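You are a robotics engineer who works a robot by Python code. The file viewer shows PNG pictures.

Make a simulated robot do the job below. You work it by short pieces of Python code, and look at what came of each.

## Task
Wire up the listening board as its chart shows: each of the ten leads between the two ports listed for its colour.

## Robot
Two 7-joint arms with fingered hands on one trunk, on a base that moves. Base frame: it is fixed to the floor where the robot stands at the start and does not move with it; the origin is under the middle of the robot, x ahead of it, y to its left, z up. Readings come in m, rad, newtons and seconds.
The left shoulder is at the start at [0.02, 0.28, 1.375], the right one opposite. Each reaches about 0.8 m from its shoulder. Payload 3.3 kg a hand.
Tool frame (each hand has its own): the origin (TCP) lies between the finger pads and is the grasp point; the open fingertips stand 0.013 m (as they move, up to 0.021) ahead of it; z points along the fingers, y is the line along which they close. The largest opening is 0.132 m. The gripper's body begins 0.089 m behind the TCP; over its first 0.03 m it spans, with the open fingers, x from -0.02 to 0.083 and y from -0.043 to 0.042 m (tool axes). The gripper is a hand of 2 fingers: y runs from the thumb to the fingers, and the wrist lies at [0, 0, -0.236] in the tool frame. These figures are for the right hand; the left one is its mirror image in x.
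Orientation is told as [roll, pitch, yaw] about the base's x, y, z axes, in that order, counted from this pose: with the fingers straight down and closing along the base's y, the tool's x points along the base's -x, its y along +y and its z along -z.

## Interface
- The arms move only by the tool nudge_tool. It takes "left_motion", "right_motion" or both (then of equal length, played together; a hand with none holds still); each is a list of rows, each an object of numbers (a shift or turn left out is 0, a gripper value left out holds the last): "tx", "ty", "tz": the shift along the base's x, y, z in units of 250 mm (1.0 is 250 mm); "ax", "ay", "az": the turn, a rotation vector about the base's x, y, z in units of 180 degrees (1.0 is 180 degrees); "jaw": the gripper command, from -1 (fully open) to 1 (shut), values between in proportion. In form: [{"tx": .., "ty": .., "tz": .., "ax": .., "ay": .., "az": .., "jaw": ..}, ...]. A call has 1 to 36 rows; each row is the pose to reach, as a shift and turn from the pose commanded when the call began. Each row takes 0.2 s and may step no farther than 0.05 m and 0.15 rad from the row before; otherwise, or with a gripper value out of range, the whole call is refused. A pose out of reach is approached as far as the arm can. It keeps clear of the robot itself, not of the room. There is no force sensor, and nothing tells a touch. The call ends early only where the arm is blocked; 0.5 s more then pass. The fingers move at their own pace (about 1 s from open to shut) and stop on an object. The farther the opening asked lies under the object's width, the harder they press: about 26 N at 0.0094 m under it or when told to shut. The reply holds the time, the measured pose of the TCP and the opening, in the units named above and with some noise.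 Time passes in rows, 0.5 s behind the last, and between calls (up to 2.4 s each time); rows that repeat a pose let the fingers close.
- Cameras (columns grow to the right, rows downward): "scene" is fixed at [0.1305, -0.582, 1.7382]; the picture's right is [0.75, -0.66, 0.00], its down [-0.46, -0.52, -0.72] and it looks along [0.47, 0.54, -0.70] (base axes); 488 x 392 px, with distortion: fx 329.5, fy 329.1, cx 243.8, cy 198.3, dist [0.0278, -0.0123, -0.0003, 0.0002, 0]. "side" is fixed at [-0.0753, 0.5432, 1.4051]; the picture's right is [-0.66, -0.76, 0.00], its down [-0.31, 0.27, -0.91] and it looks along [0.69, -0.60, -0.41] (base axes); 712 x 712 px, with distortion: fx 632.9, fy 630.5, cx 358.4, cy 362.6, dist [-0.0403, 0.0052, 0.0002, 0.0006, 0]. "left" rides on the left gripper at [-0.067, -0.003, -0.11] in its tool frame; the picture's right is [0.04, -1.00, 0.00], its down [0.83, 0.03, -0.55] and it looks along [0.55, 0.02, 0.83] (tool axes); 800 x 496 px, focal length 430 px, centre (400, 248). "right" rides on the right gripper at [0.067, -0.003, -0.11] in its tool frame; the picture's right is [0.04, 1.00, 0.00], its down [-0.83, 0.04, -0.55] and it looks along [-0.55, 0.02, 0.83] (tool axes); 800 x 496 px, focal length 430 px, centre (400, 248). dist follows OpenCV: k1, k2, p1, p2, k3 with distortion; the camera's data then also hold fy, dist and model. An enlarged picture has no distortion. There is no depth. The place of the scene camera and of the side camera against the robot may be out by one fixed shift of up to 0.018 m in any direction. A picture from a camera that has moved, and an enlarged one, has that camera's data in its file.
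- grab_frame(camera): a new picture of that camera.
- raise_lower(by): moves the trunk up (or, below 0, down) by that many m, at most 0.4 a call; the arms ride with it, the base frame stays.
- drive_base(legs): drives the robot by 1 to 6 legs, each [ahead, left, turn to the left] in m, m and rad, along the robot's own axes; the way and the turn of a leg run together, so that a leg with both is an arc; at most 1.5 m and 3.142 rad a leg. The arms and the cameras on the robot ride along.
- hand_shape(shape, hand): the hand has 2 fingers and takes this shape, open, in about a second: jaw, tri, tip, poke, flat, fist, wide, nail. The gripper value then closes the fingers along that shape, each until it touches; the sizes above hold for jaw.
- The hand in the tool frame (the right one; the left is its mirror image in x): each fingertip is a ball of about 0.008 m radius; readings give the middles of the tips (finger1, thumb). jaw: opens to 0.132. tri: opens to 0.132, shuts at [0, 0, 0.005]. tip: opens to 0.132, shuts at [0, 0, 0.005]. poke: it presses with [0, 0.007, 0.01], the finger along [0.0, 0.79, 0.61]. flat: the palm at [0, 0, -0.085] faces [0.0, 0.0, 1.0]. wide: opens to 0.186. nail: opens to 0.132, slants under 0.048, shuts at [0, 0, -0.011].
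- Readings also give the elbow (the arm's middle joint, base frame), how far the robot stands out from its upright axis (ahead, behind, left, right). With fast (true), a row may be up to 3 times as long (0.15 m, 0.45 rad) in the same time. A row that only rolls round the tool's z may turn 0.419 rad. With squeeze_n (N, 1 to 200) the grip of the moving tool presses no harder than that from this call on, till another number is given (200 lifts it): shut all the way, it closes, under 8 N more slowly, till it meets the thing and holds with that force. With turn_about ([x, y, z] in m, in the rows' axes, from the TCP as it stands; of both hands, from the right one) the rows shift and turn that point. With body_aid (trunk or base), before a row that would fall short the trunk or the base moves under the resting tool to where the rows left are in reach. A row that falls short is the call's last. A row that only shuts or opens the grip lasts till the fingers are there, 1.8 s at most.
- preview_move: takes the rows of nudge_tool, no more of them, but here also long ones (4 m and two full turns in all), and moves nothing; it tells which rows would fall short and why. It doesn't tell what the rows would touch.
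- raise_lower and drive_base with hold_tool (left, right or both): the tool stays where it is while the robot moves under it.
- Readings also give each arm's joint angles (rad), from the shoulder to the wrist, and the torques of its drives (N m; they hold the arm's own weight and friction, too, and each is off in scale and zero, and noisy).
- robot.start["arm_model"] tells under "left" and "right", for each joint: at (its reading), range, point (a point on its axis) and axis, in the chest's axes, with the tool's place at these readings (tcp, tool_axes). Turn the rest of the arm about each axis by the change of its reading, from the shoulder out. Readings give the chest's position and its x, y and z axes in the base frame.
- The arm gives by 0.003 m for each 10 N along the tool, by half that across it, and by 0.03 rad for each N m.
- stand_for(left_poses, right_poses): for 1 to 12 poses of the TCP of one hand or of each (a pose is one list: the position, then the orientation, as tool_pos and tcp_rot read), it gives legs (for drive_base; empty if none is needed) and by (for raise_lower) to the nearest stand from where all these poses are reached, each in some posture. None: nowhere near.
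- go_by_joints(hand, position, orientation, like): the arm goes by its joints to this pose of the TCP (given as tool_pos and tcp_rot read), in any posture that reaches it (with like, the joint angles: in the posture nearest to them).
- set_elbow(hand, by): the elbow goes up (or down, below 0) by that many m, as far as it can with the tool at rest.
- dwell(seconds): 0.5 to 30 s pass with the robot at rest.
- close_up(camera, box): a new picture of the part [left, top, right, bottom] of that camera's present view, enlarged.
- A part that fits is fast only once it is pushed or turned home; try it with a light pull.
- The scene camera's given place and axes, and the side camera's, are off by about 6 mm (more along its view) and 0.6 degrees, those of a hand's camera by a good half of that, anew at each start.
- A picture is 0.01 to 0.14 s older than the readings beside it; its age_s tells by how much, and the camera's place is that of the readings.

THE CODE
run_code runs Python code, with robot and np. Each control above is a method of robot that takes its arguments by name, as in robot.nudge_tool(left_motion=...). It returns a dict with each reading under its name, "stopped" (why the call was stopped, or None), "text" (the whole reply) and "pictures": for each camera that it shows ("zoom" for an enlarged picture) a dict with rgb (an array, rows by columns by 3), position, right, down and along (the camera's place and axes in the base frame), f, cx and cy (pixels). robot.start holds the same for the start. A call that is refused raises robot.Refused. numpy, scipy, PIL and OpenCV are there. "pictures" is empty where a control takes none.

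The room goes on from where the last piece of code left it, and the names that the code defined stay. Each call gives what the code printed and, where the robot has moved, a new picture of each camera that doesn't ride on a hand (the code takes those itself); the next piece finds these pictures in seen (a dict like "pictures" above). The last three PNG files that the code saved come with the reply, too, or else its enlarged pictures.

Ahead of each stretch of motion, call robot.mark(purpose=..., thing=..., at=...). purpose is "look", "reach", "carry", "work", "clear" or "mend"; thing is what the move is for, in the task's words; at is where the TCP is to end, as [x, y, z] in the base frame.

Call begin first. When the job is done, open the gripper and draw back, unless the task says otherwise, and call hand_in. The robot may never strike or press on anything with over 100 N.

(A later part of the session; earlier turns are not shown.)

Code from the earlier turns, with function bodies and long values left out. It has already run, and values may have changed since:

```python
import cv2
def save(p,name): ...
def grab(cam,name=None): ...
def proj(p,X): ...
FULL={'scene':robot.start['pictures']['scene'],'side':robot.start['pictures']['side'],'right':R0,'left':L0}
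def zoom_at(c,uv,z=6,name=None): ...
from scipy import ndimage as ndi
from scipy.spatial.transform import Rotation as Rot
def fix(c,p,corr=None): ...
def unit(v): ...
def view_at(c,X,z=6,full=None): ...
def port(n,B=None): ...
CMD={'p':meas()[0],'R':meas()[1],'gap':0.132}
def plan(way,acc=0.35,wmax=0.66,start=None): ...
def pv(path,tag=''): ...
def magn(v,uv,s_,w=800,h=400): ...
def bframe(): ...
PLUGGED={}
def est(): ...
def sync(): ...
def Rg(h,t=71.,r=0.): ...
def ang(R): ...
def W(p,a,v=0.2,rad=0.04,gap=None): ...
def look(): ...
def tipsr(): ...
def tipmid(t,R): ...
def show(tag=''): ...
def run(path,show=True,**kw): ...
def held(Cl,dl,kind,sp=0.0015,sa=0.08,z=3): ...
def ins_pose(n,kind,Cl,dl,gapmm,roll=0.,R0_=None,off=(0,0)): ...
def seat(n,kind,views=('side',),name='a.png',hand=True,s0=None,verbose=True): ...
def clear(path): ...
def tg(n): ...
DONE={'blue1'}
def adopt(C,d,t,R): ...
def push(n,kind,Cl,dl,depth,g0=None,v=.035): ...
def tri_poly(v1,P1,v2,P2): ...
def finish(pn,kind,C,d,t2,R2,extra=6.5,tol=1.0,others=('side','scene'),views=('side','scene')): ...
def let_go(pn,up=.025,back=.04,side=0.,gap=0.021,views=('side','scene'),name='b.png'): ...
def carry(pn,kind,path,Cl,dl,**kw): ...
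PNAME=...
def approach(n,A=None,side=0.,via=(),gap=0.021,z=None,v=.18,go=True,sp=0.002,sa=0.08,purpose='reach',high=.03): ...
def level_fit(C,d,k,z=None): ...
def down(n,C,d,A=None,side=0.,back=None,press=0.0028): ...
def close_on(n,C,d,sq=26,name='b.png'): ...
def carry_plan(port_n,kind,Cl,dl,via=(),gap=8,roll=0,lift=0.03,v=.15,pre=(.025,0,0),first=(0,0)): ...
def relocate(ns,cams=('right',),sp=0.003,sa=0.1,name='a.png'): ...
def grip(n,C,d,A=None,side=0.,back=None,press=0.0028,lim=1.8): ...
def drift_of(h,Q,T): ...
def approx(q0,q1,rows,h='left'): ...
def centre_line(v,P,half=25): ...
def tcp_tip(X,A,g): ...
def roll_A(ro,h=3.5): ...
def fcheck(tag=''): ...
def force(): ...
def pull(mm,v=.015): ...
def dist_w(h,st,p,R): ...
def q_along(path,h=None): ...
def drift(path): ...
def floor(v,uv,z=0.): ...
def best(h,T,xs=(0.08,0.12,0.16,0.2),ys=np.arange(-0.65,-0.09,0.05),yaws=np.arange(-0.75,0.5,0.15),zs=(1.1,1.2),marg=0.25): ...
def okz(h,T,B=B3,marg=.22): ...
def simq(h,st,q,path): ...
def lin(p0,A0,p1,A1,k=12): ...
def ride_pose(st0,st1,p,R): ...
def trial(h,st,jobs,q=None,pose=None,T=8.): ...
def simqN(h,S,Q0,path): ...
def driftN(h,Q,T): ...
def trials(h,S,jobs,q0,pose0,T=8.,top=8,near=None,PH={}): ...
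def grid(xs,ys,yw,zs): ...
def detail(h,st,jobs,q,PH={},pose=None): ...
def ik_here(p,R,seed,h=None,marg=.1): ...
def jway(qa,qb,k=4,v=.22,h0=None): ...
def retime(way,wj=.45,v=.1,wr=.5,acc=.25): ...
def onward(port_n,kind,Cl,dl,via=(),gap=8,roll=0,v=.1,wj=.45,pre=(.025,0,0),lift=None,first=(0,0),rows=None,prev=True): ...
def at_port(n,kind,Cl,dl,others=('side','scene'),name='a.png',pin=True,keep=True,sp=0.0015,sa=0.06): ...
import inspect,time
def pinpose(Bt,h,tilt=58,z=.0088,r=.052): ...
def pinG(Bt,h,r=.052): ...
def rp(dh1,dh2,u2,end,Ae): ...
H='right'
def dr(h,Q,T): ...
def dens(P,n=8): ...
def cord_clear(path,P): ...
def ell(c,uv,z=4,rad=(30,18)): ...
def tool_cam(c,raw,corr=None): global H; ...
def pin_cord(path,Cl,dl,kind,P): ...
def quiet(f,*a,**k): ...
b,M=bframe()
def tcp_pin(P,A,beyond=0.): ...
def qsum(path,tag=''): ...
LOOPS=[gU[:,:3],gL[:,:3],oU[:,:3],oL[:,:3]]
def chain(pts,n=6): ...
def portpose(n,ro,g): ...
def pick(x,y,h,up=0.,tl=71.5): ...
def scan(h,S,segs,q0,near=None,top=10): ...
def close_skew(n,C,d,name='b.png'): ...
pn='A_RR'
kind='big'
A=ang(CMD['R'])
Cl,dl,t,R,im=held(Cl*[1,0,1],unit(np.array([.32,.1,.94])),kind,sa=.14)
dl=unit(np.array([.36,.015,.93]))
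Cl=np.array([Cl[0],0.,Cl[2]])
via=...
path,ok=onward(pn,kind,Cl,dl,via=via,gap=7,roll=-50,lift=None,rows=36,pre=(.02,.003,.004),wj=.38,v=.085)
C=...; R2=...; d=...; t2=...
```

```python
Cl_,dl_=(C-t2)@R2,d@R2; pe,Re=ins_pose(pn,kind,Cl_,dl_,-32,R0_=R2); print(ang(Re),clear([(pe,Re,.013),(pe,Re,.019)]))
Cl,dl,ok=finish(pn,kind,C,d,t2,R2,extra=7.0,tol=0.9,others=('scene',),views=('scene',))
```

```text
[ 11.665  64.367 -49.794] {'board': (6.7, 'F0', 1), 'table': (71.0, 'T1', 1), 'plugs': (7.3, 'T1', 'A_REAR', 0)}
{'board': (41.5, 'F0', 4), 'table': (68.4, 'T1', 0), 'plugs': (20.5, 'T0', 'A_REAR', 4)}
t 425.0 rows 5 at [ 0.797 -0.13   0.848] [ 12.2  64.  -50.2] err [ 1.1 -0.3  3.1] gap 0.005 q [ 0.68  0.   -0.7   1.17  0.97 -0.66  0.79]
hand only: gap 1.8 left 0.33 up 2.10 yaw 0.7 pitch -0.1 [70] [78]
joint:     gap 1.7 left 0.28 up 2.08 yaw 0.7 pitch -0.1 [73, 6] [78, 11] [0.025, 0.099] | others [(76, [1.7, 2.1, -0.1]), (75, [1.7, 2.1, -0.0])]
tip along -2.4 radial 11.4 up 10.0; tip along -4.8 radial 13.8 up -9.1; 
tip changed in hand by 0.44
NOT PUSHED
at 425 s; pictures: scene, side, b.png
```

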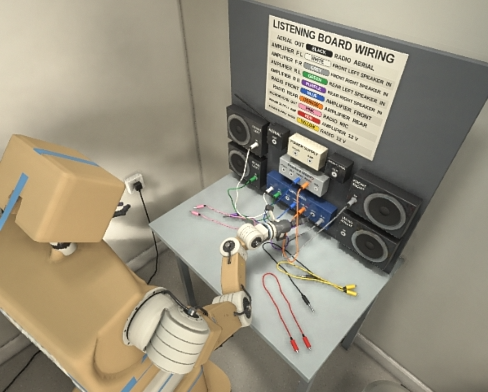

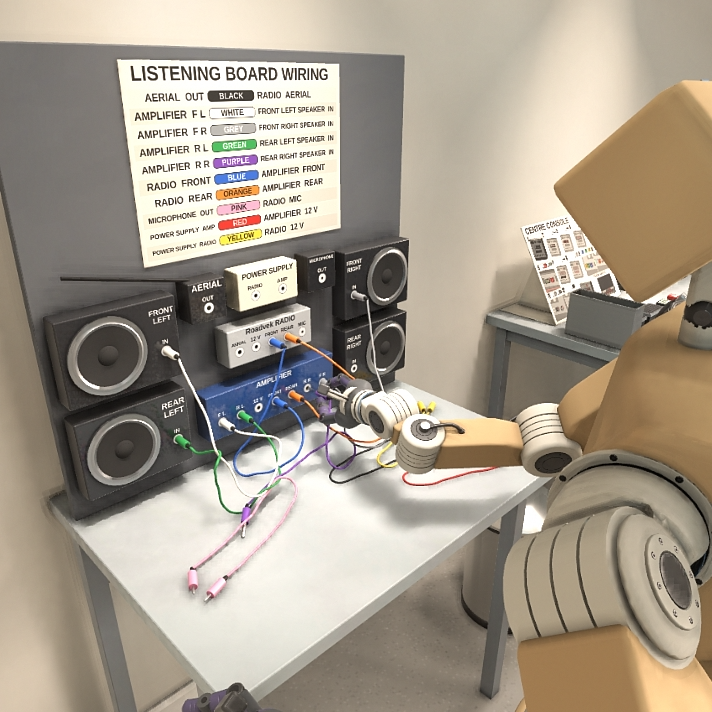

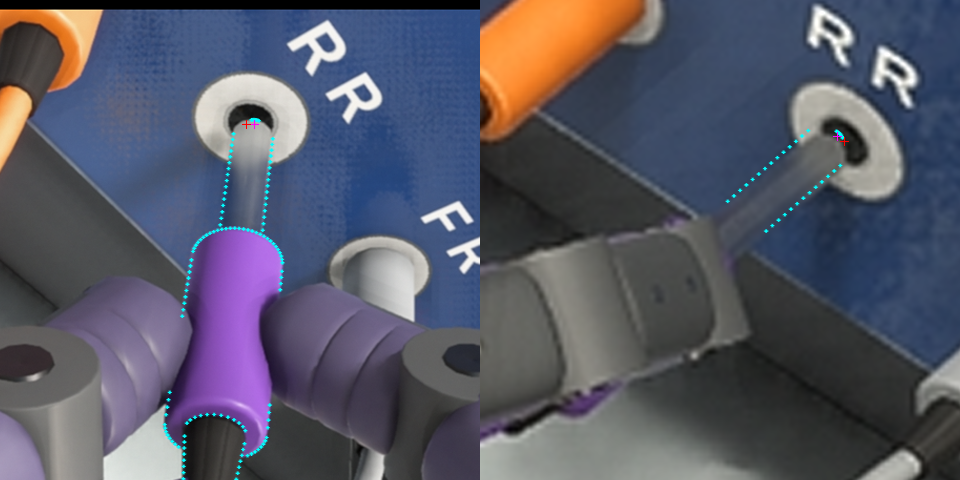

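```python
def ring_fit(v,n,r0=.0093,rng_=.003,show=None):
    b,M=bframe(); th=np.linspace(0,2*np.pi,72,endpoint=False); U=np.cos(th)[:,None]*M[1]+np.sin(th)[:,None]*M[2]; g=np.asarray(v['rgb']).astype(np.float32); sc=v['f']/np.linalg.norm(port(n)-v['position'])/1000
    g=ndi.gaussian_filter(g.min(2)*.5+g.mean(2)*.5,max(.6,.07*sc)); best=(-1,)
    def score(a,c,r):
        X=port(n)+a*M[1]+c*M[2]; ui=(proj(v,X+(r-.00025)*U)-.5).astype(np.float32); uo=(proj(v,X+(r+.00025)*U)-.5).astype(np.float32)
        df=cv2.remap(g,ui[None,:,0],ui[None,:,1],cv2.INTER_LINEAR)[0]-cv2.remap(g,uo[None,:,0],uo[None,:,1],cv2.INTER_LINEAR)[0]; return np.sqrt(np.maximum(df,0)).sum()
    for a in np.arange(-rng_,rng_+1e-9,.0002):
        for c in np.arange(-rng_,rng_+1e-9,.0002): best=max(best,(score(a,c,r0),a,c,r0))
    from scipy.optimize import minimize
    s=minimize(lambda x:-score(*(x/1000)),np.array(best[1:])*1000,method='Nelder-Mead',options=dict(initial_simplex=np.array(best[1:])*1000+np.vstack([np.zeros(3),np.eye(3)*.15]),xatol=.01)); a,c,r=s.x/1000
    X=port(n)+a*M[1]+c*M[2]
    if show:
        m=magn(v,proj(v,X),12/sc,400,400); im=np.ascontiguousarray(m['rgb']).copy()
        for q in proj(m,X+r*U): cv2.circle(im,(int(q[0]*16-8),int(q[1]*16-8)),14,(255,0,0),-1,cv2.LINE_AA,4)
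        show.append(im)
    return proj(v,X),s.x.round(2),round(-s.fun/72,1)
p,t,R=look(); ims=[np.zeros((400,2,3),np.uint8)]
for c,n in ((H,'A_RR'),('scene','A_RR'),('scene','R_MIC'),('side','R_MIC'),('side','A_12')):
    v=view_at(c,port(n),3 if c==H else 6); print(c,n,ring_fit(v,n,show=ims))
save(np.hstack(ims),'a.png')
```

```text
right A_RR (array([406.552, 245.373]), array([0.05, 0.98, 8.97]), np.float64(8.8))
scene A_RR (array([244.667, 194.646]), array([-0.21,  0.45,  9.03]), np.float64(5.6))
scene R_MIC (array([245.997, 196.006]), array([-0.06,  0.29,  8.61]), np.float64(5.6))
side R_MIC (array([355.118, 357.101]), array([0.27, 0.09, 8.83]), np.float64(8.8))
side A_12 (array([357.41 , 355.627]), array([0.24, 0.13, 8.99]), np.float64(8.9))
at 425 s; pictures: none, as the robot has not moved
```

```python
src=inspect.getsource(at_port)
src=src.replace("po=port_obs(occ=occ)\n","po=port_obs(occ=occ)\n    if n not in [m_ for _,m_,_ in po] and n not in PLUGGED:\n        raw=zoom_at(H,proj(fix(H,p),port(n)),3); uv_,x_,s_=ring_fit(fix(H,raw),n); print('ring',x_,s_)\n        if s_>3.5 and 8.5<x_[2]<9.4: po.append((cam(raw),n,uv_))\n")
src=src.replace("        w=view_at(c,C+.012*d,6)\n","        w=view_at(c,C+.012*d,6); _,x_,s_=ring_fit(w,n,rng_=.001)\n        if s_>4 and 8.5<x_[2]<9.4 and np.hypot(*x_[:2])<.9: w=dict(w); w['position']=w['position']-(x_[0]*bframe()[1][1]+x_[1]*bframe()[1][2])/1000\n")
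import linecache
def redef(src,tag):
    fn=f'<{tag}>'; linecache.cache[fn]=(len(src),None,src.splitlines(True),fn); exec(compile(src,fn,'exec'),globals())
redef(src,'at_port2')
C,d,t2,R2,e1=at_port(pn,kind,Cl,dl,name='b.png',others=('scene',),sp=0.001,sa=0.04)
```

```text
ring [0.05 0.98 8.97] 9.0
ports ['A_RR'] cam shift [-0.3  0.1 -0.8  0.1  0.1 -0. ] rms 0.0
hand only: gap 2.2 left 0.54 up 1.34 yaw 0.6 pitch -0.2 [71] [78]
joint:     gap 2.1 left 0.45 up 1.31 yaw 0.7 pitch -0.1 [75, 4] [81, 23] [0.024, 0.294] | others [(79, [2.1, 1.3, -0.2]), (75, [2.1, 1.3, -0.2])]
tip along -2.3 radial 11.5 up 10.0; tip along -4.7 radial 13.8 up -9.1;
at 425 s; pictures: b.png
```

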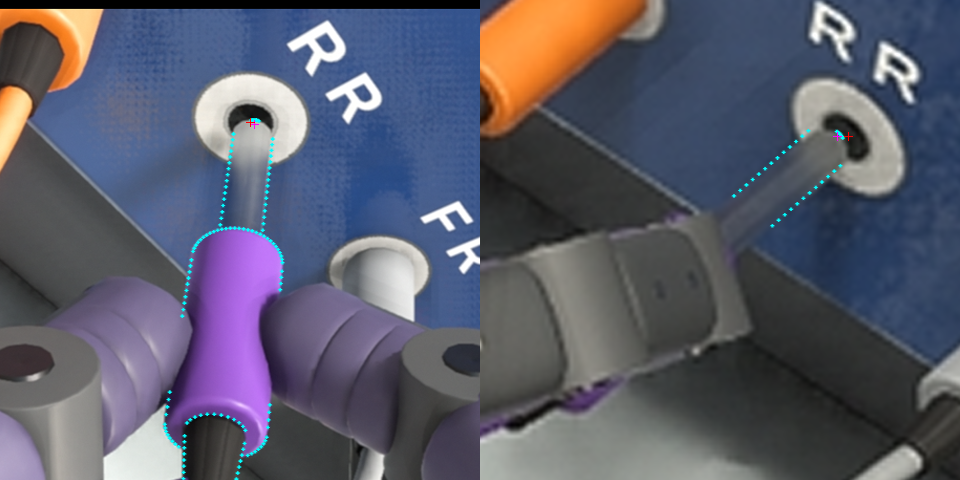

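```python
Cl,dl=adopt(C,d,t2,R2)
robot.mark(purpose='work',thing='push purple plug into its port',at=[float(x) for x in ins_pose(pn,kind,Cl,dl,-30,R0_=R2)[0]])
push(pn,kind,Cl,dl,37.0)
for c in ('side','scene'): FULL[c]=grab(c)
seat(pn,kind,views=('scene',)); show(); save(FULL[H],'b.png')
```

```text
{'board': (2.3, 'F0', 7), 'table': (71.9, 'T1', 0), 'plugs': (6.0, 'T1', 'A_REAR', 7)}
t 427.2 rows 8 at [ 0.831 -0.127  0.845] [ 10.7  64.7 -50. ] err [-3.9  0.8 -0.1] gap 0.0069 q [ 0.79 -0.06 -0.63  0.9   0.84 -0.56  0.92]
A_RR stands out by mm [-0.9]
 pic [ 0.831 -0.127  0.845] [ 10.9  64.6 -49.9] err [-3.7  0.4  0.1] tips [[12.4, 4.9], [-10.0, 4.0]]
at 427 s; pictures: scene, side, a.png, b.png
```

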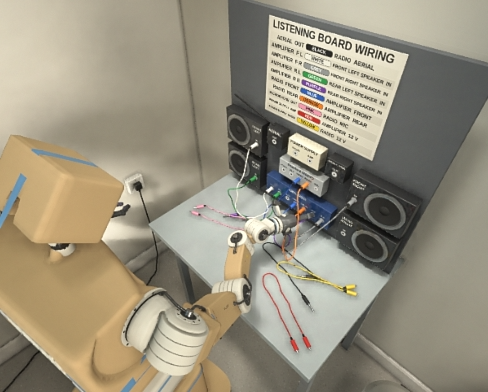

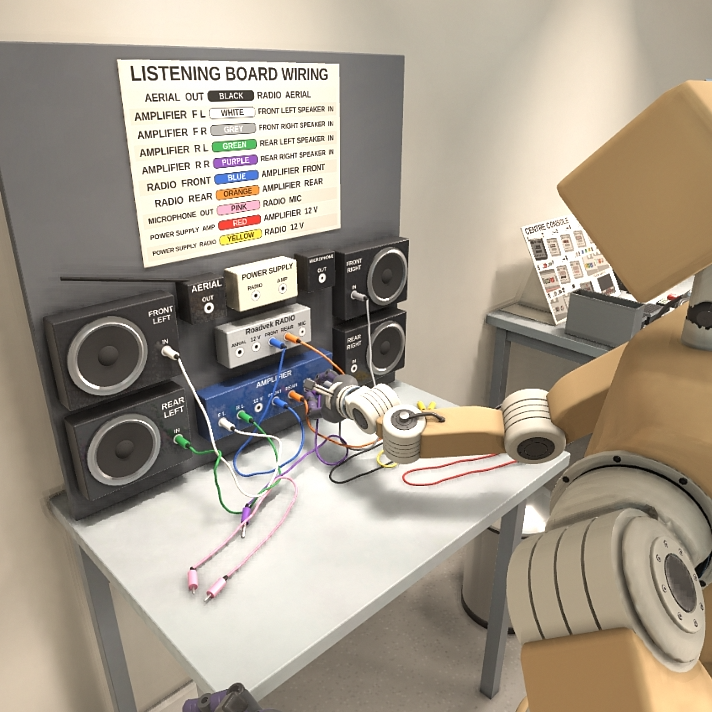

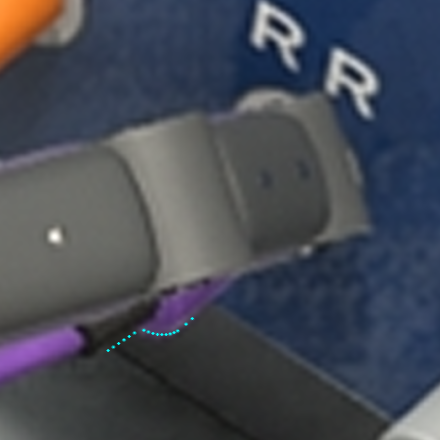

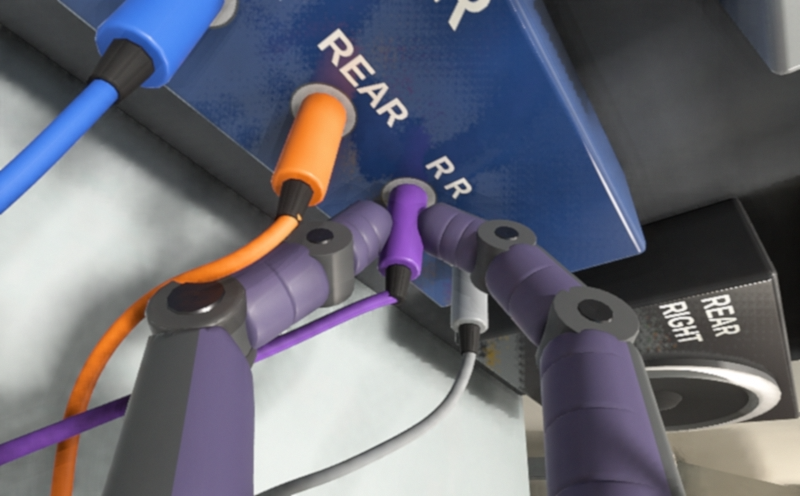

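```python
DONE.add('purple2'); save(view_at(H,port(pn)-.015*M[0],3),'b.png')
def release2(upv,up=.012,back=.05,more=(),gap=.021,dA=(0,0,0)):
    b,M=bframe(); t,R=est(); A=ang(CMD['R']); lag=(CMD['p']-t)@M[0]; p0=CMD['p']-max(0,lag-0.0007)*M[0]
    path=[(p0,CMD['R'],0.0),(p0,CMD['R'],gap),(p0,CMD['R'],gap)]
    path+=plan([W(p0-.015*M[0]+.25*up*upv,A,v=.05,rad=.008),W(p0-back*M[0]+up*upv,A+dA,v=.08,rad=.02)]+list(more),start=dict(p=p0,R=CMD['R'],gap=gap)); print('lag',round(lag*1000,1),clear(path[1:])); return path
upv=Rot.from_rotvec(np.radians(-50)*M[0]).apply(M[2])
path=release2(upv,up=.005,back=.05,gap=.0195,more=[W([.735,-.118,.862],[12,68,-42],v=.1,rad=.03),W([.665,-.075,.87],[22,70,-12],v=.12)]); qsum(path); ok=pv(path)
if ok:
    PLUGGED['A_RR']='purple'; robot.mark(purpose='clear',thing='purple plug, seated',at=[float(x) for x in path[-1][0]]); run(path)
    for c in ('side','scene'): FULL[c]=grab(c)
    seat('A_RR','big',views=('side','scene'),name='b.png',hand=True); seat('A_REAR','small',views=('side','scene'),name=None,hand=True); p,t,R=look(); save(p,'a.png'); V2=fix('side',zoom_at('side',(290,470),3.2)); save(V2,'c.png')
```

```text
lag 3.7 {'board': (5.0, 'F0', 0), 'table': (70.9, 'T1', 0), 'plugs': (7.3, 'T0', 'A_REAR', 0)}
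 18 err 0.3 min [ 0.27 -0.06 -0.73  0.87  0.69 -0.88  0.73] max [ 0.8   0.11 -0.61  1.95  1.07 -0.55  1.2 ] end [ 0.27  0.11 -0.61  1.95  0.69 -0.88  1.2 ]
 18 every row is in reach
t 432.0 rows 18 at [ 0.665 -0.074  0.871] [ 22.   70.1 -11.9] err [0.4 1.1 0.8] gap 0.0201 q [ 0.29  0.13 -0.66  1.98  0.75 -0.9   1.2 ]
A_RR stands out by mm [-0.3, -0.6, -0.1]
A_REAR stands out by mm [0.2, -0.5, -0.3]
at 432 s; pictures: scene, side, b.png, a.png, c.png
```

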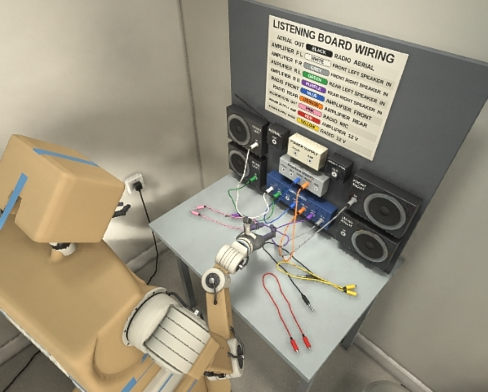

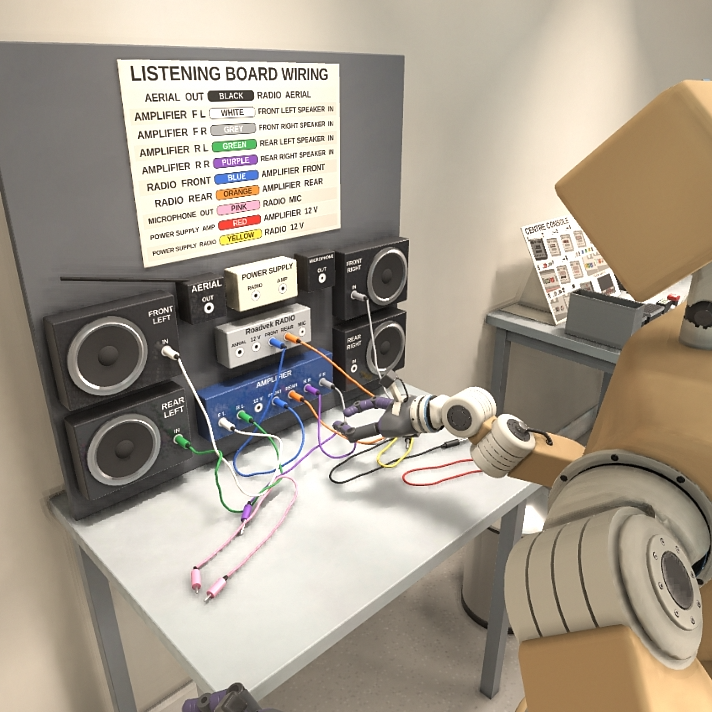

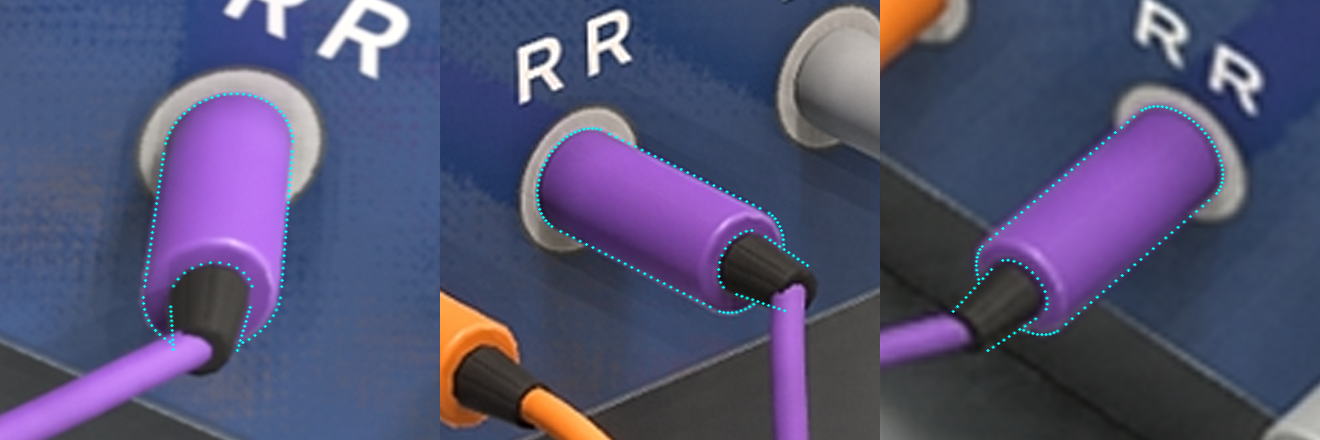

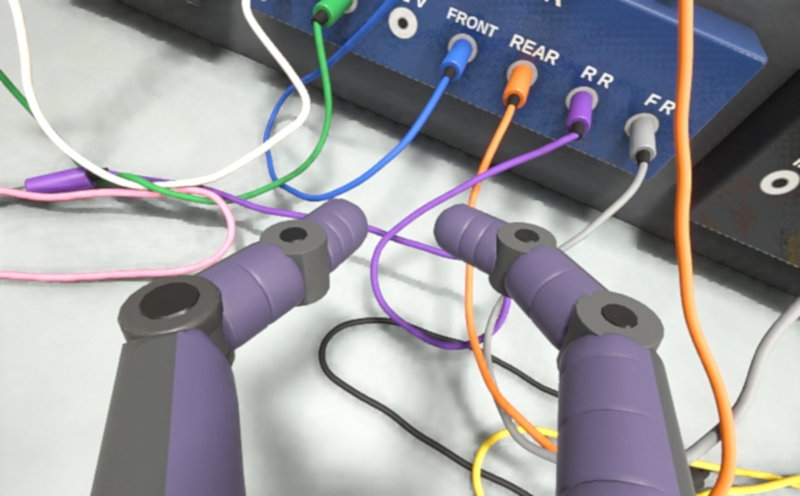

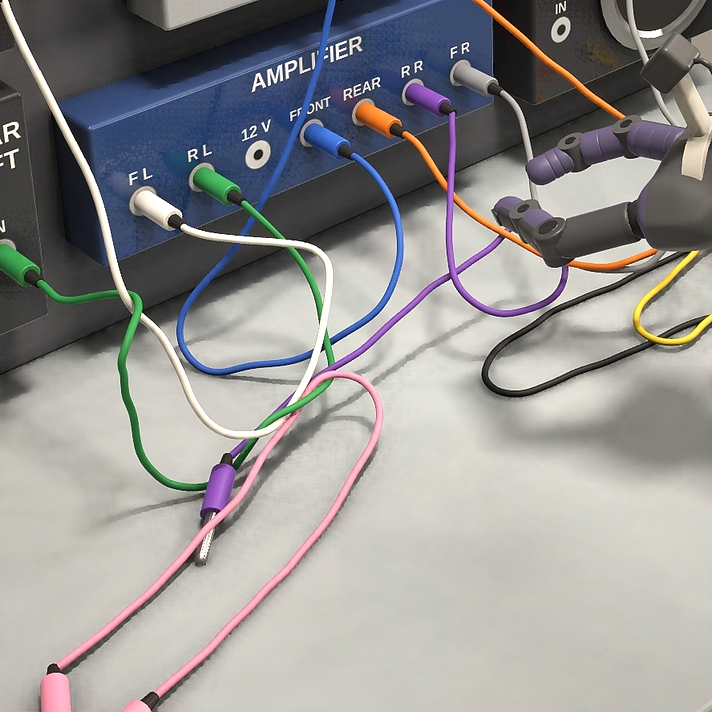

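```python
Vr=fix(H,FULL[H])
A3=tri_poly(V2,[(235,452),(285,405),(335,368),(370,338),(410,303),(450,275),(495,243),(510,232)],Vr,[(215,191),(240,201),(270,210),(300,215),(378,231),(410,243),(440,252)]); print('A',A3)
P3=tri_poly(V2,[(452,115),(451,200),(452,270),(470,302),(510,313),(550,300),(566,270)],Vr,[(570,138),(520,160),(470,183),(420,212),(385,240),(375,275),(390,315),(430,340),(470,343),(500,322)]); print('loop',P3)
Bl=tri_poly(V2,[(352,155),(385,190),(400,245),(390,295),(350,330),(290,358),(220,373),(185,355),(183,320)],Vr,[(445,80),(420,125),(380,165),(330,195),(295,192),(270,165)]); print('blue',Bl)
Gn=tri_poly(V2,[(245,203),(290,250),(320,310),(331,370),(320,390),(280,412)],Vr,[(320,30),(328,90),(322,145),(290,177),(240,197),(200,200)]); print('green',Gn)
Wh=tri_poly(V2,[(185,228),(240,239),(300,243),(328,265),(325,330),(305,390),(275,427),(235,435)],Vr,[(248,10),(275,55),(305,100),(290,130),(250,157),(200,180),(150,184)]); print('white',Wh)
Pk=tri_poly(V2,[(280,420),(310,388),(345,374),(372,392),(378,425),(355,470),(320,530)],Vr,[(160,192),(200,191),(225,208),(230,240),(200,267),(130,275)]); print('pink',Pk)
```

```text
A [[ 0.745  0.064  0.731  0.   ]
 [ 0.714  0.02   0.778  0.   ]
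 [ 0.693 -0.012  0.813  0.   ]
 [ 0.705 -0.021  0.804  0.   ]
 [ 0.732 -0.056  0.787  0.   ]
 [ 0.724 -0.075  0.8    0.   ]
 [ 0.724 -0.091  0.803  0.   ]]
loop [[ 0.81  -0.129  0.841  0.   ]
 [ 0.784 -0.109  0.832  0.   ]
 [ 0.76  -0.089  0.823  0.   ]
 [ 0.738 -0.073  0.809  0.   ]
 [ 0.722 -0.063  0.795  0.   ]
 [ 0.708 -0.066  0.782  0.   ]
 [ 0.694 -0.083  0.776  0.   ]
 [ 0.692 -0.107  0.774  0.   ]
 [ 0.693 -0.124  0.787  0.001]
 [ 0.764 -0.156  0.716  0.   ]]
blue [[ 0.806 -0.052  0.843  0.   ]
 [ 0.773 -0.052  0.832  0.   ]
 [ 0.919 -0.002  0.659  0.   ]
 [ 0.771 -0.009  0.751  0.   ]
 [ 0.732 -0.003  0.785  0.   ]
 [ 0.767  0.035  0.755  0.   ]]
green [[0.802 0.025 0.841 0.   ]
 [0.789 0.01  0.815 0.   ]
 [0.774 0.003 0.787 0.   ]
 [0.75  0.01  0.773 0.   ]
 [0.745 0.044 0.738 0.   ]
 [0.708 0.042 0.771 0.   ]]
white [[0.785 0.061 0.843 0.   ]
 [0.772 0.035 0.834 0.   ]
 [0.762 0.011 0.823 0.   ]
 [0.745 0.009 0.814 0.   ]
 [0.728 0.023 0.799 0.   ]
 [0.712 0.044 0.782 0.   ]
 [0.698 0.065 0.777 0.   ]]
pink [[0.69  0.049 0.789 0.   ]
 [0.713 0.046 0.771 0.   ]
 [0.709 0.027 0.773 0.   ]
 [0.697 0.016 0.764 0.   ]
 [0.682 0.026 0.748 0.   ]
 [0.665 0.061 0.732 0.   ]]
at 432 s; pictures: none, as the robot has not moved
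```

```python
Vs=fix('scene',zoom_at('scene',(258,222),6)); im=magn(Vs,(244,196),2,976,784); save(im,'a.png'); Vs2=im
v=view_at(H,np.array([.73,-.02,.775]),4); save(v,'b.png'); Vr4=v
```

```text
at 432 s; pictures: a.png, b.png
```

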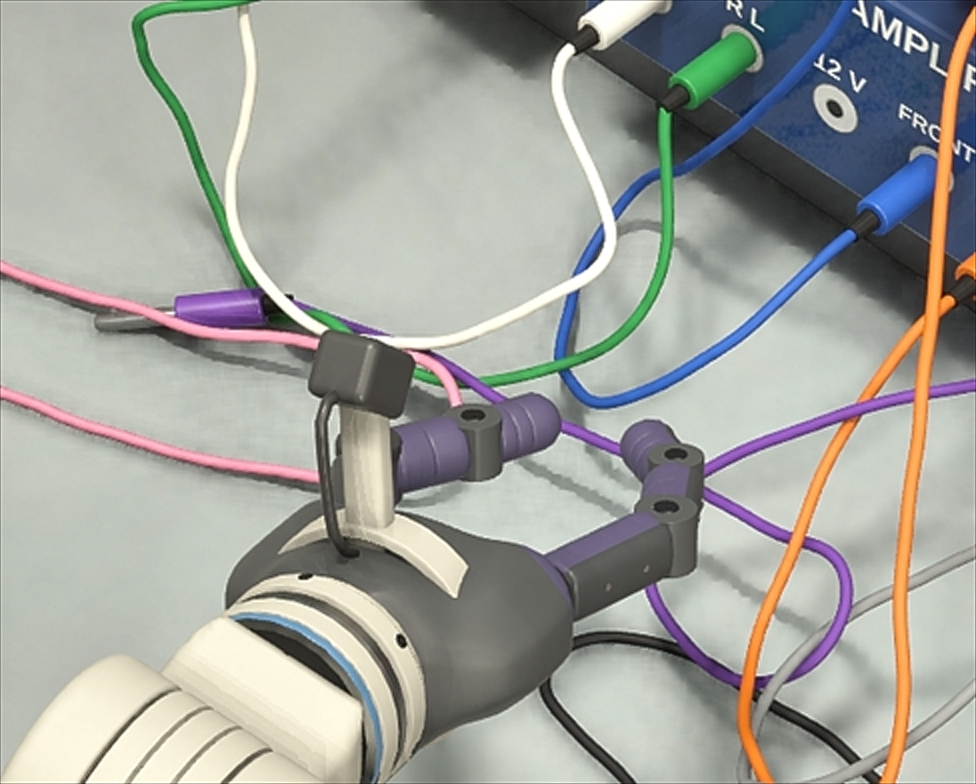

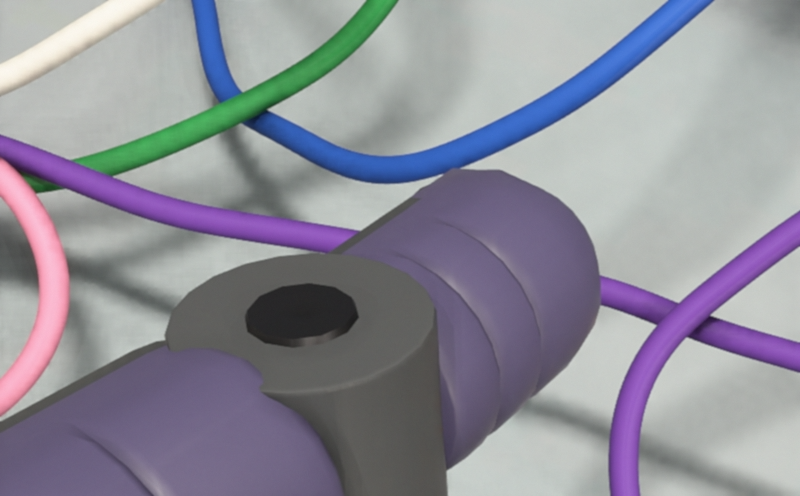

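```python
A3=tri_poly(V2,[(235,452),(285,405),(335,368),(370,338),(410,303),(450,275),(495,243),(510,232)],Vs2,[(300,304),(380,332),(440,358),(480,385),(505,399),(565,427),(615,449),(710,494),(760,522)]); print('A',A3)
for P in A3: print(proj(Vr,P[:3]).round())
```

```text
A [[ 0.707  0.099  0.759  0.001]
 [ 0.731  0.085  0.738  0.001]
 [ 0.727  0.051  0.756  0.   ]
 [ 0.721  0.025  0.77   0.   ]
 [ 0.713  0.005  0.785  0.   ]
 [ 0.71  -0.025  0.8    0.   ]
 [ 0.718 -0.039  0.796  0.   ]
 [ 0.73  -0.07   0.792  0.   ]
 [ 0.73  -0.091  0.797  0.   ]]
[117. 173.]
[172. 183.]
[211. 190.]
[241. 200.]
[263. 206.]
[312. 217.]
[343. 224.]
[403. 239.]
[440. 250.]
at 432 s; pictures: none, as the robot has not moved
```

```python
Vr_old=Vr; PB=np.array([.724,-.018,.783]); Ab=[27,72,40]; pre=tcp_pin(PB,Ab,-.05); t,R=sync()
path=plan([W(pre+[-.008,-.002,.022],[26,72,28],v=.12,rad=.03,gap=.029),W(pre,Ab,v=.08)]); st0=dict(p=pre,R=Rg(*Ab),gap=.029)
p2=plan([W(tcp_pin(PB,Ab,.009),Ab,v=.06,rad=.001),W(tcp_pin([.61,-.03,.79],[42,70,22]),[42,70,22],v=.1,rad=.05),W(tcp_pin([.50,-.08,.77],[58,68,0]),[58,68,0],v=.1)],start=st0)
qsum(path); qsum(path+p2); print(clear(path+p2),cord_clear(path+p2[:5],P3[:9,:3]),cord_clear(path+p2[:5],Pk[1:,:3]),[cord_clear(path+p2[:5],X_)[0] for X_ in LOOPS])
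if pv(path+p2):
    robot.mark(purpose='reach',thing='purple lead, its cord, to draw the second plug through',at=[float(x) for x in tcp_pin(PB,Ab,.009)]); run(path); p,t,R=look(); Vr=fix(H,p); save(Vr,'a.png')
```

```text
14 err 0.3 min [ 0.18  0.13 -0.66  1.62 -0.28 -0.9   1.2 ] max [ 0.29  0.17 -0.2   1.98  0.75 -0.36  2.52] end [ 0.2   0.16 -0.2   1.62 -0.28 -0.36  2.52]
 34 err 0.5 min [-0.18  0.08 -0.66  1.33 -0.44 -0.9   1.2 ] max [ 0.37  0.59 -0.2   2.12  0.75 -0.26  2.52] end [-0.18  0.59 -0.3   2.12 -0.42 -0.33  2.07]
{'board': (109.8, 'F0', 18), 'table': (10.6, 'F1', 18), 'plugs': (85.7, 'T0', 'A_RL', 18)} (-8.1, 'F2', 18, [0.694, -0.083, 0.776]) (26.9, 'T0', 18, [0.709, 0.027, 0.773]) [19.2, 12.4, 33.6, 8.8]
 34 every row is in reach
t 435.2 rows 14 at [ 0.683 -0.051  0.793] [26.9 71.5 40. ] err [ 0.1  0.6 -2.8] gap 0.0286 q [ 0.19  0.15 -0.18  1.64 -0.3  -0.37  2.52]
at 435 s; pictures: scene, side, a.png
```

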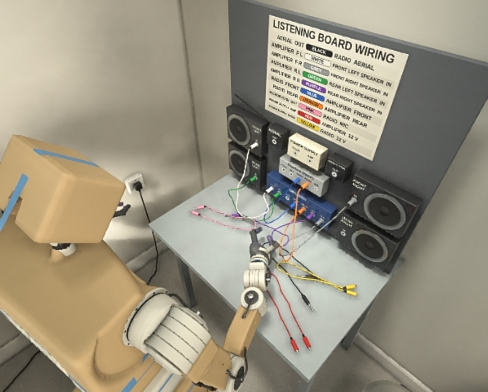

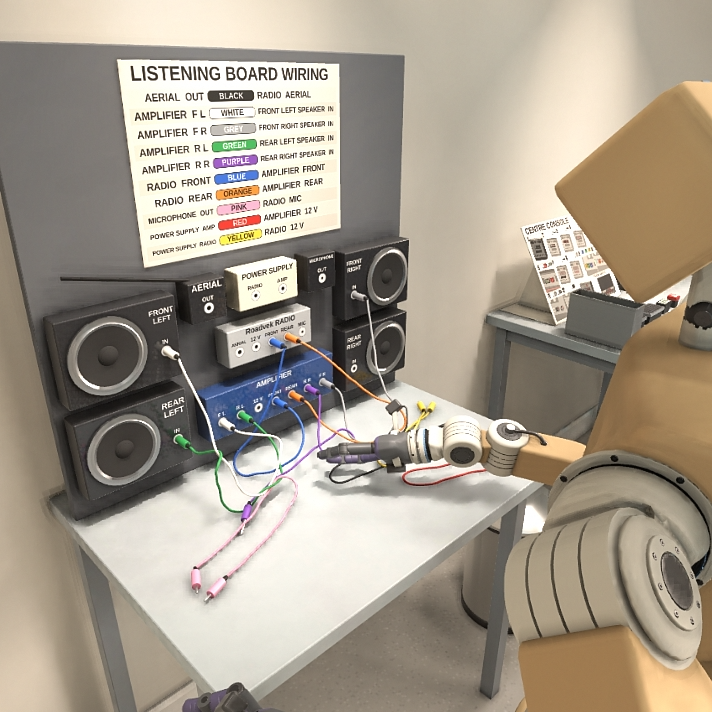

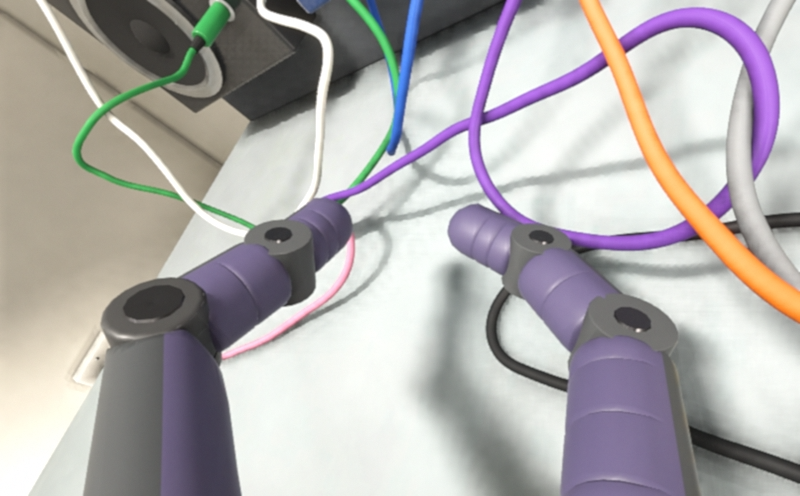

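```python
Aold=[(215,191),(240,201),(270,210),(300,215),(378,231),(410,243),(440,252)]
A3=tri_poly(Vr_old,Aold,Vr,[(335,198),(360,187),(390,168),(420,152),(450,131),(480,120),(540,92),(600,62)]); print('A',A3)
A3s=tri_poly(V2,[(235,452),(285,405),(335,368),(370,338),(410,303),(450,275),(495,243),(510,232)],Vr,[(335,198),(360,187),(390,168),(420,152),(450,131),(480,120),(540,92),(600,62)]); print('A side',A3s)
L3=tri_poly(Vr_old,[(570,138),(520,160),(470,183),(420,212),(385,240),(375,275),(390,315),(430,340),(470,343),(500,322)],Vr,[(510,10),(490,60),(476,130),(485,185),(515,217),(580,240),(640,241)]); print('loop',L3)
print([ (t+R@np.array(x)).round(3) for x in tipsr()])
```

```text
A [[ 0.716  0.028  0.775  0.   ]
 [ 0.716  0.003  0.781  0.   ]
 [ 0.72  -0.018  0.785  0.   ]
 [ 0.725 -0.034  0.786  0.   ]
 [ 0.725 -0.052  0.793  0.   ]
 [ 0.729 -0.063  0.791  0.   ]
 [ 0.728 -0.086  0.797  0.   ]
 [ 0.746 -0.095  0.787  0.007]]
A side [[ 0.714  0.023  0.778  0.   ]
 [ 0.72   0.01   0.776  0.   ]
 [ 0.724 -0.013  0.781  0.   ]
 [ 0.729 -0.029  0.782  0.   ]
 [ 0.724 -0.054  0.794  0.   ]
 [ 0.729 -0.063  0.792  0.   ]
 [ 0.731 -0.084  0.794  0.   ]
 [ 0.732 -0.102  0.799  0.   ]]
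loop [[ 0.747 -0.078  0.812  0.   ]
 [ 0.738 -0.071  0.805  0.   ]
 [ 0.725 -0.062  0.791  0.   ]
 [ 0.71  -0.066  0.782  0.   ]
 [ 0.668 -0.112  0.826  0.   ]
 [ 0.706 -0.087  0.754  0.   ]
 [ 0.73  -0.09   0.711  0.   ]]
[array([ 0.694, -0.064,  0.778]), array([ 0.678, -0.033,  0.808])]
at 435 s; pictures: none, as the robot has not moved
```

```python
PB=np.array([.7215,-.010,.7815]); Ab=[26,72,42]; t,R=sync(); pg=tcp_pin(PB,Ab,.008)
path=plan([W(tcp_pin(PB,Ab,-.030)+[0,.002,0],Ab,v=.06,rad=.012,gap=.027),W(pg,Ab,v=.05)]); print(clear(path),cord_clear(path,A3[:7,:3]),cord_clear(path,P3[:9,:3]),cord_clear(path,Wh[:,:3])); qsum(path)
if pv(path):
    run(path); p,t,R=look(); Vr=fix(H,p); im=np.ascontiguousarray(p['rgb']).copy(); q=proj(Vr,tipmid(t,R)); cv2.drawMarker(im,(int(q[0]),int(q[1])),(255,0,0),cv2.MARKER_CROSS,10,1); save(im,'a.png')
    V2=fix('side',zoom_at('side',(300,462),6)); save(V2,'b.png')
```

```text
{'board': (110.9, 'F0', 6), 'table': (7.1, 'F1', 6), 'plugs': (84.2, 'T0', 'A_RL', 6)} (5.2, 'T0', 5, [0.716, 0.003, 0.781]) (-3.2, 'F0', 0, [0.694, -0.083, 0.776]) (6.4, 'T0', 6, [0.728, 0.023, 0.799])
 7 err 0.4 min [ 0.19  0.04 -0.23  1.3  -0.3  -0.37  2.45] max [ 0.38  0.15 -0.18  1.64 -0.22 -0.25  2.52] end [ 0.38  0.04 -0.23  1.3  -0.22 -0.25  2.45]
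 7 every row is in reach
t 437.0 rows 7 at [ 0.724 -0.01   0.782] [26.2 72.3 41.6] err [-0.1 -1.3  2.1] gap 0.0269 q [ 0.36  0.04 -0.22  1.34 -0.22 -0.27  2.44]
at 437 s; pictures: scene, side, a.png, b.png
```

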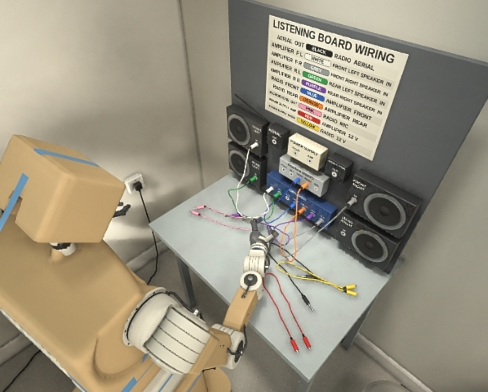

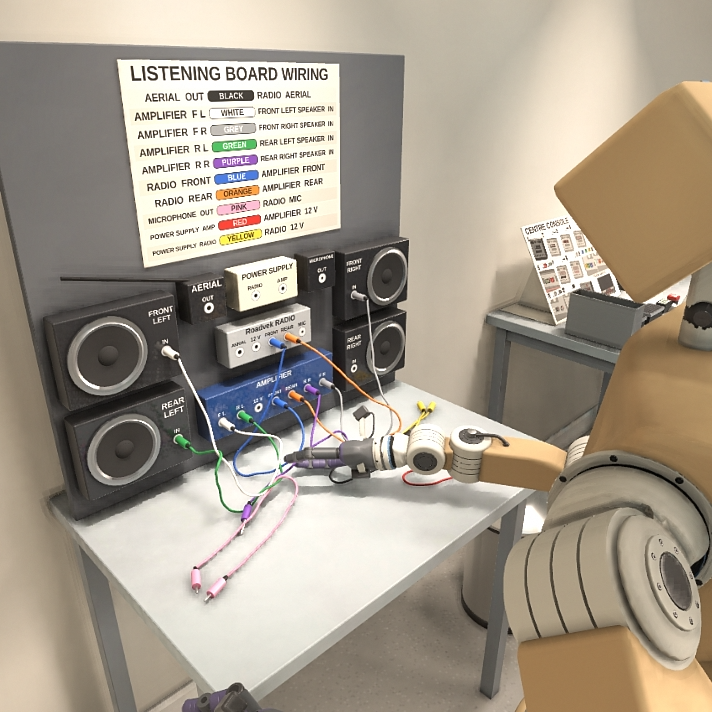

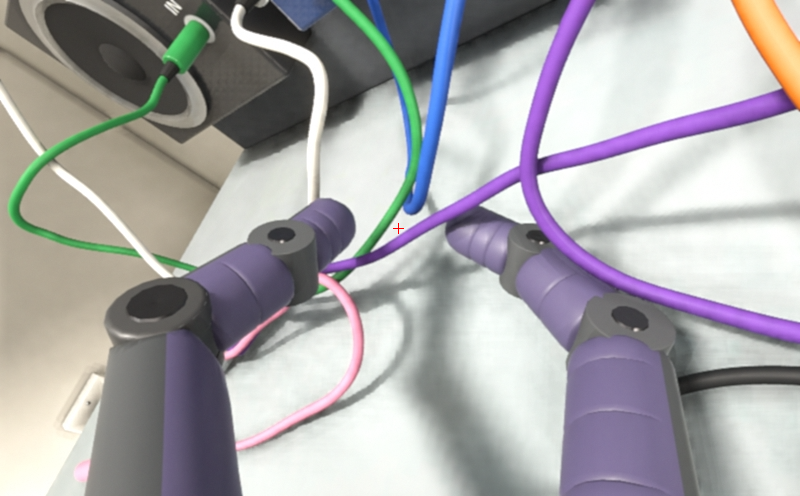

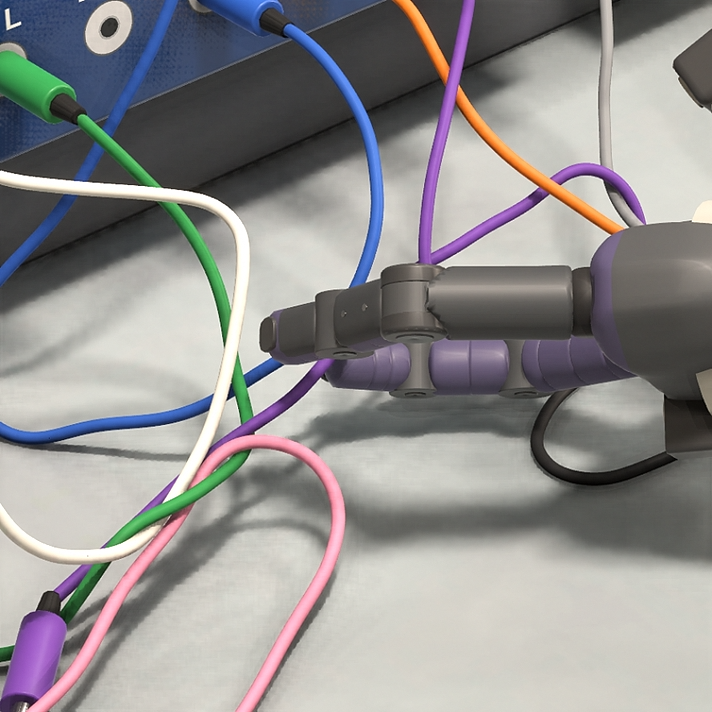

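```python
pg2=tcp_pin(PB,Ab,.012); Rb=Rg(*Ab)
run([(pg2,Rb,.02),(pg2,Rb,0.0),(pg2,Rb,0.0)],squeeze_n=8); save(grab(H),'b.png')
robot.mark(purpose='work',thing='draw the second purple plug through and round by its cord',at=[.52,-.08,.77])
A1=[38,71,28]; path=plan([W(tcp_pin([.615,-.05,.79],A1),A1,v=.07)]); qsum(path)
if pv(path):
    run(path); p,t,R=look(); save(p,'a.png')
    for c in ('side','scene'): FULL[c]=grab(c)
    V2=fix('side',zoom_at('side',(290,480),3)); save(V2,'c.png')
```

```text
t 438.8 rows 3 at [ 0.727 -0.008  0.781] [26.2 72.3 41.6] err [ 0.4 -1.5  1.5] gap 0.0001 q [ 0.38  0.03 -0.22  1.31 -0.22 -0.26  2.44]
 10 err 0.4 min [ 0.06  0.03 -0.23  1.31 -0.41 -0.4   2.44] max [ 0.38  0.28 -0.22  1.84 -0.22 -0.26  2.44] end [ 0.06  0.28 -0.23  1.84 -0.41 -0.4   2.44]
 10 every row is in reach
t 441.2 rows 10 at [ 0.613 -0.055  0.793] [38.  70.9 27.9] err [ 0.9 -0.9  1.7] gap 0.0001 q [ 0.06  0.3  -0.24  1.86 -0.4  -0.4   2.45]
at 442 s; pictures: scene, side, b.png, a.png, c.png
```

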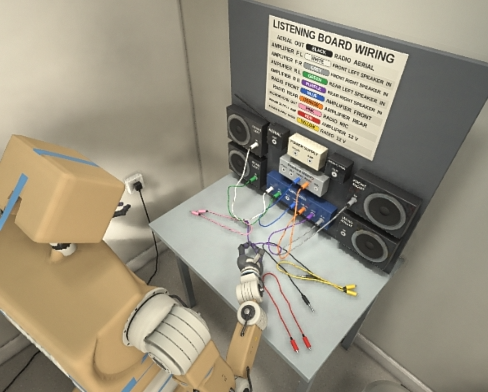

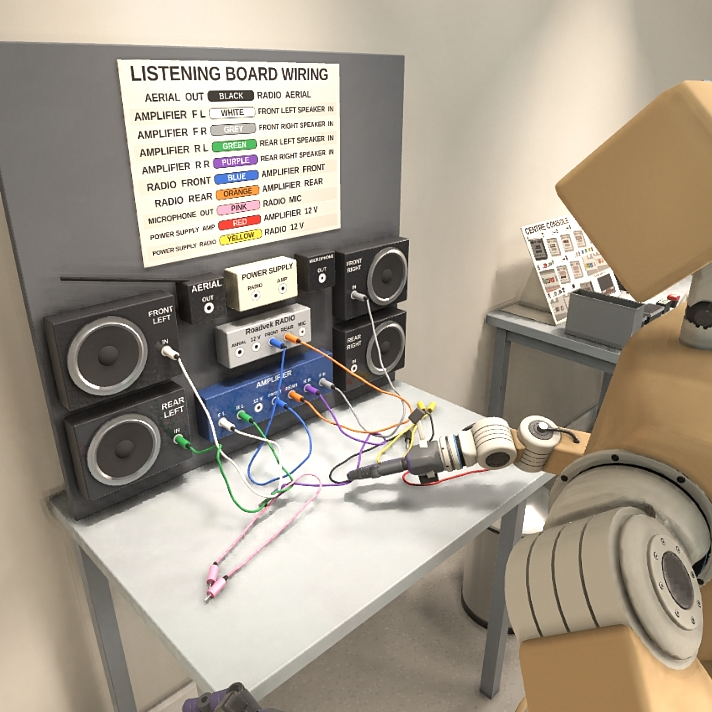

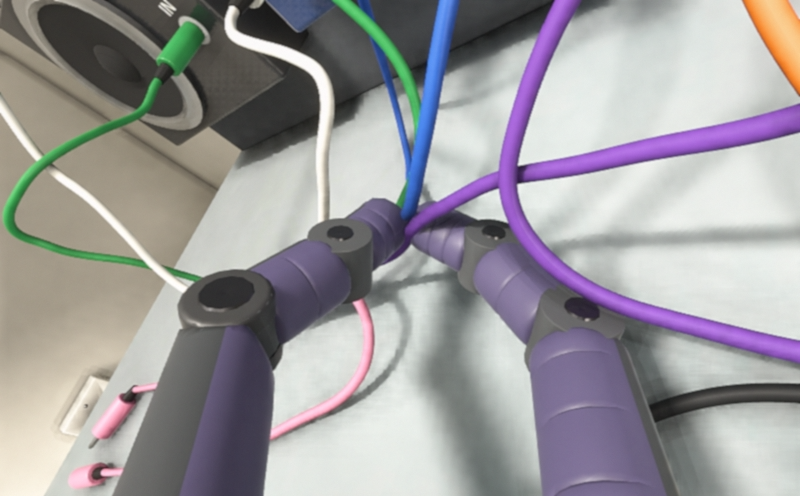

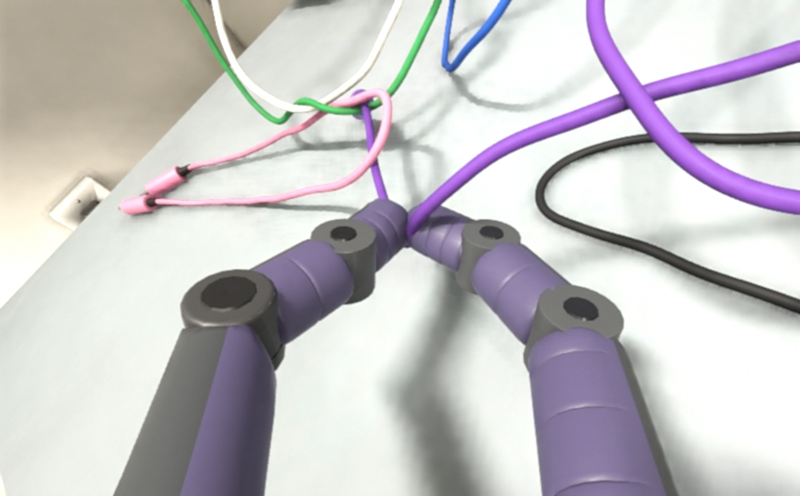

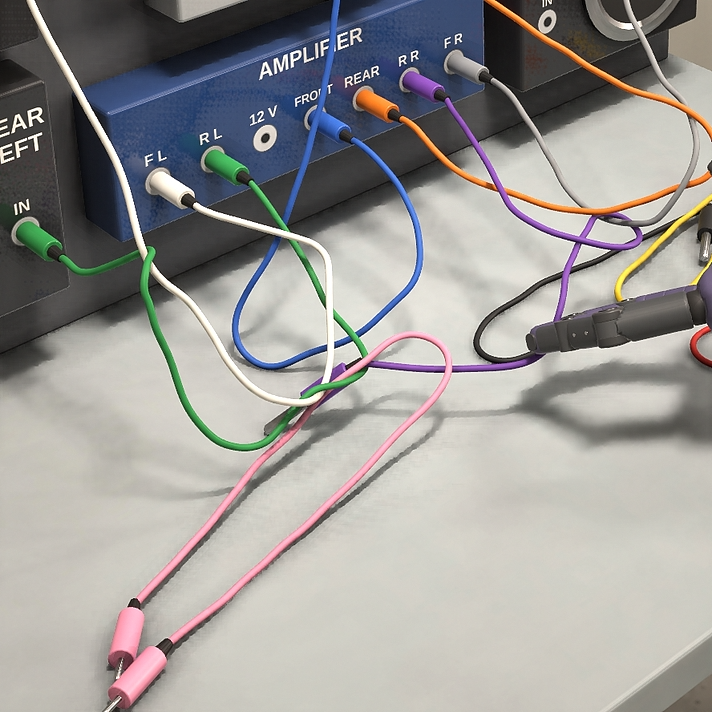

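```python
A1=[50,70,12]; path=plan([W(tcp_pin([.565,-.075,.812],[44,70,20]),[44,70,20],v=.06,rad=.03),W(tcp_pin([.515,-.095,.80],A1),A1,v=.06)]); qsum(path)
if pv(path):
    run(path); p,t,R=look(); save(p,'a.png')
    for c in ('side','scene'): FULL[c]=grab(c)
    V2=fix('side',zoom_at('side',(310,480),2.8)); save(V2,'c.png')
```

```text
11 err 0.4 min [-0.22  0.3  -0.24  1.86 -0.49 -0.42  2.33] max [ 0.06  0.54 -0.17  2.18 -0.4  -0.35  2.47] end [-0.22  0.54 -0.17  2.18 -0.48 -0.35  2.33]
 11 every row is in reach
t 444.8 rows 11 at [ 0.514 -0.099  0.804] [49.7 70.  11.9] err [1.5 0.5 2. ] gap 0.0001 q [-0.23  0.53 -0.16  2.2  -0.48 -0.37  2.33]
at 446 s; pictures: scene, side, a.png, c.png
```

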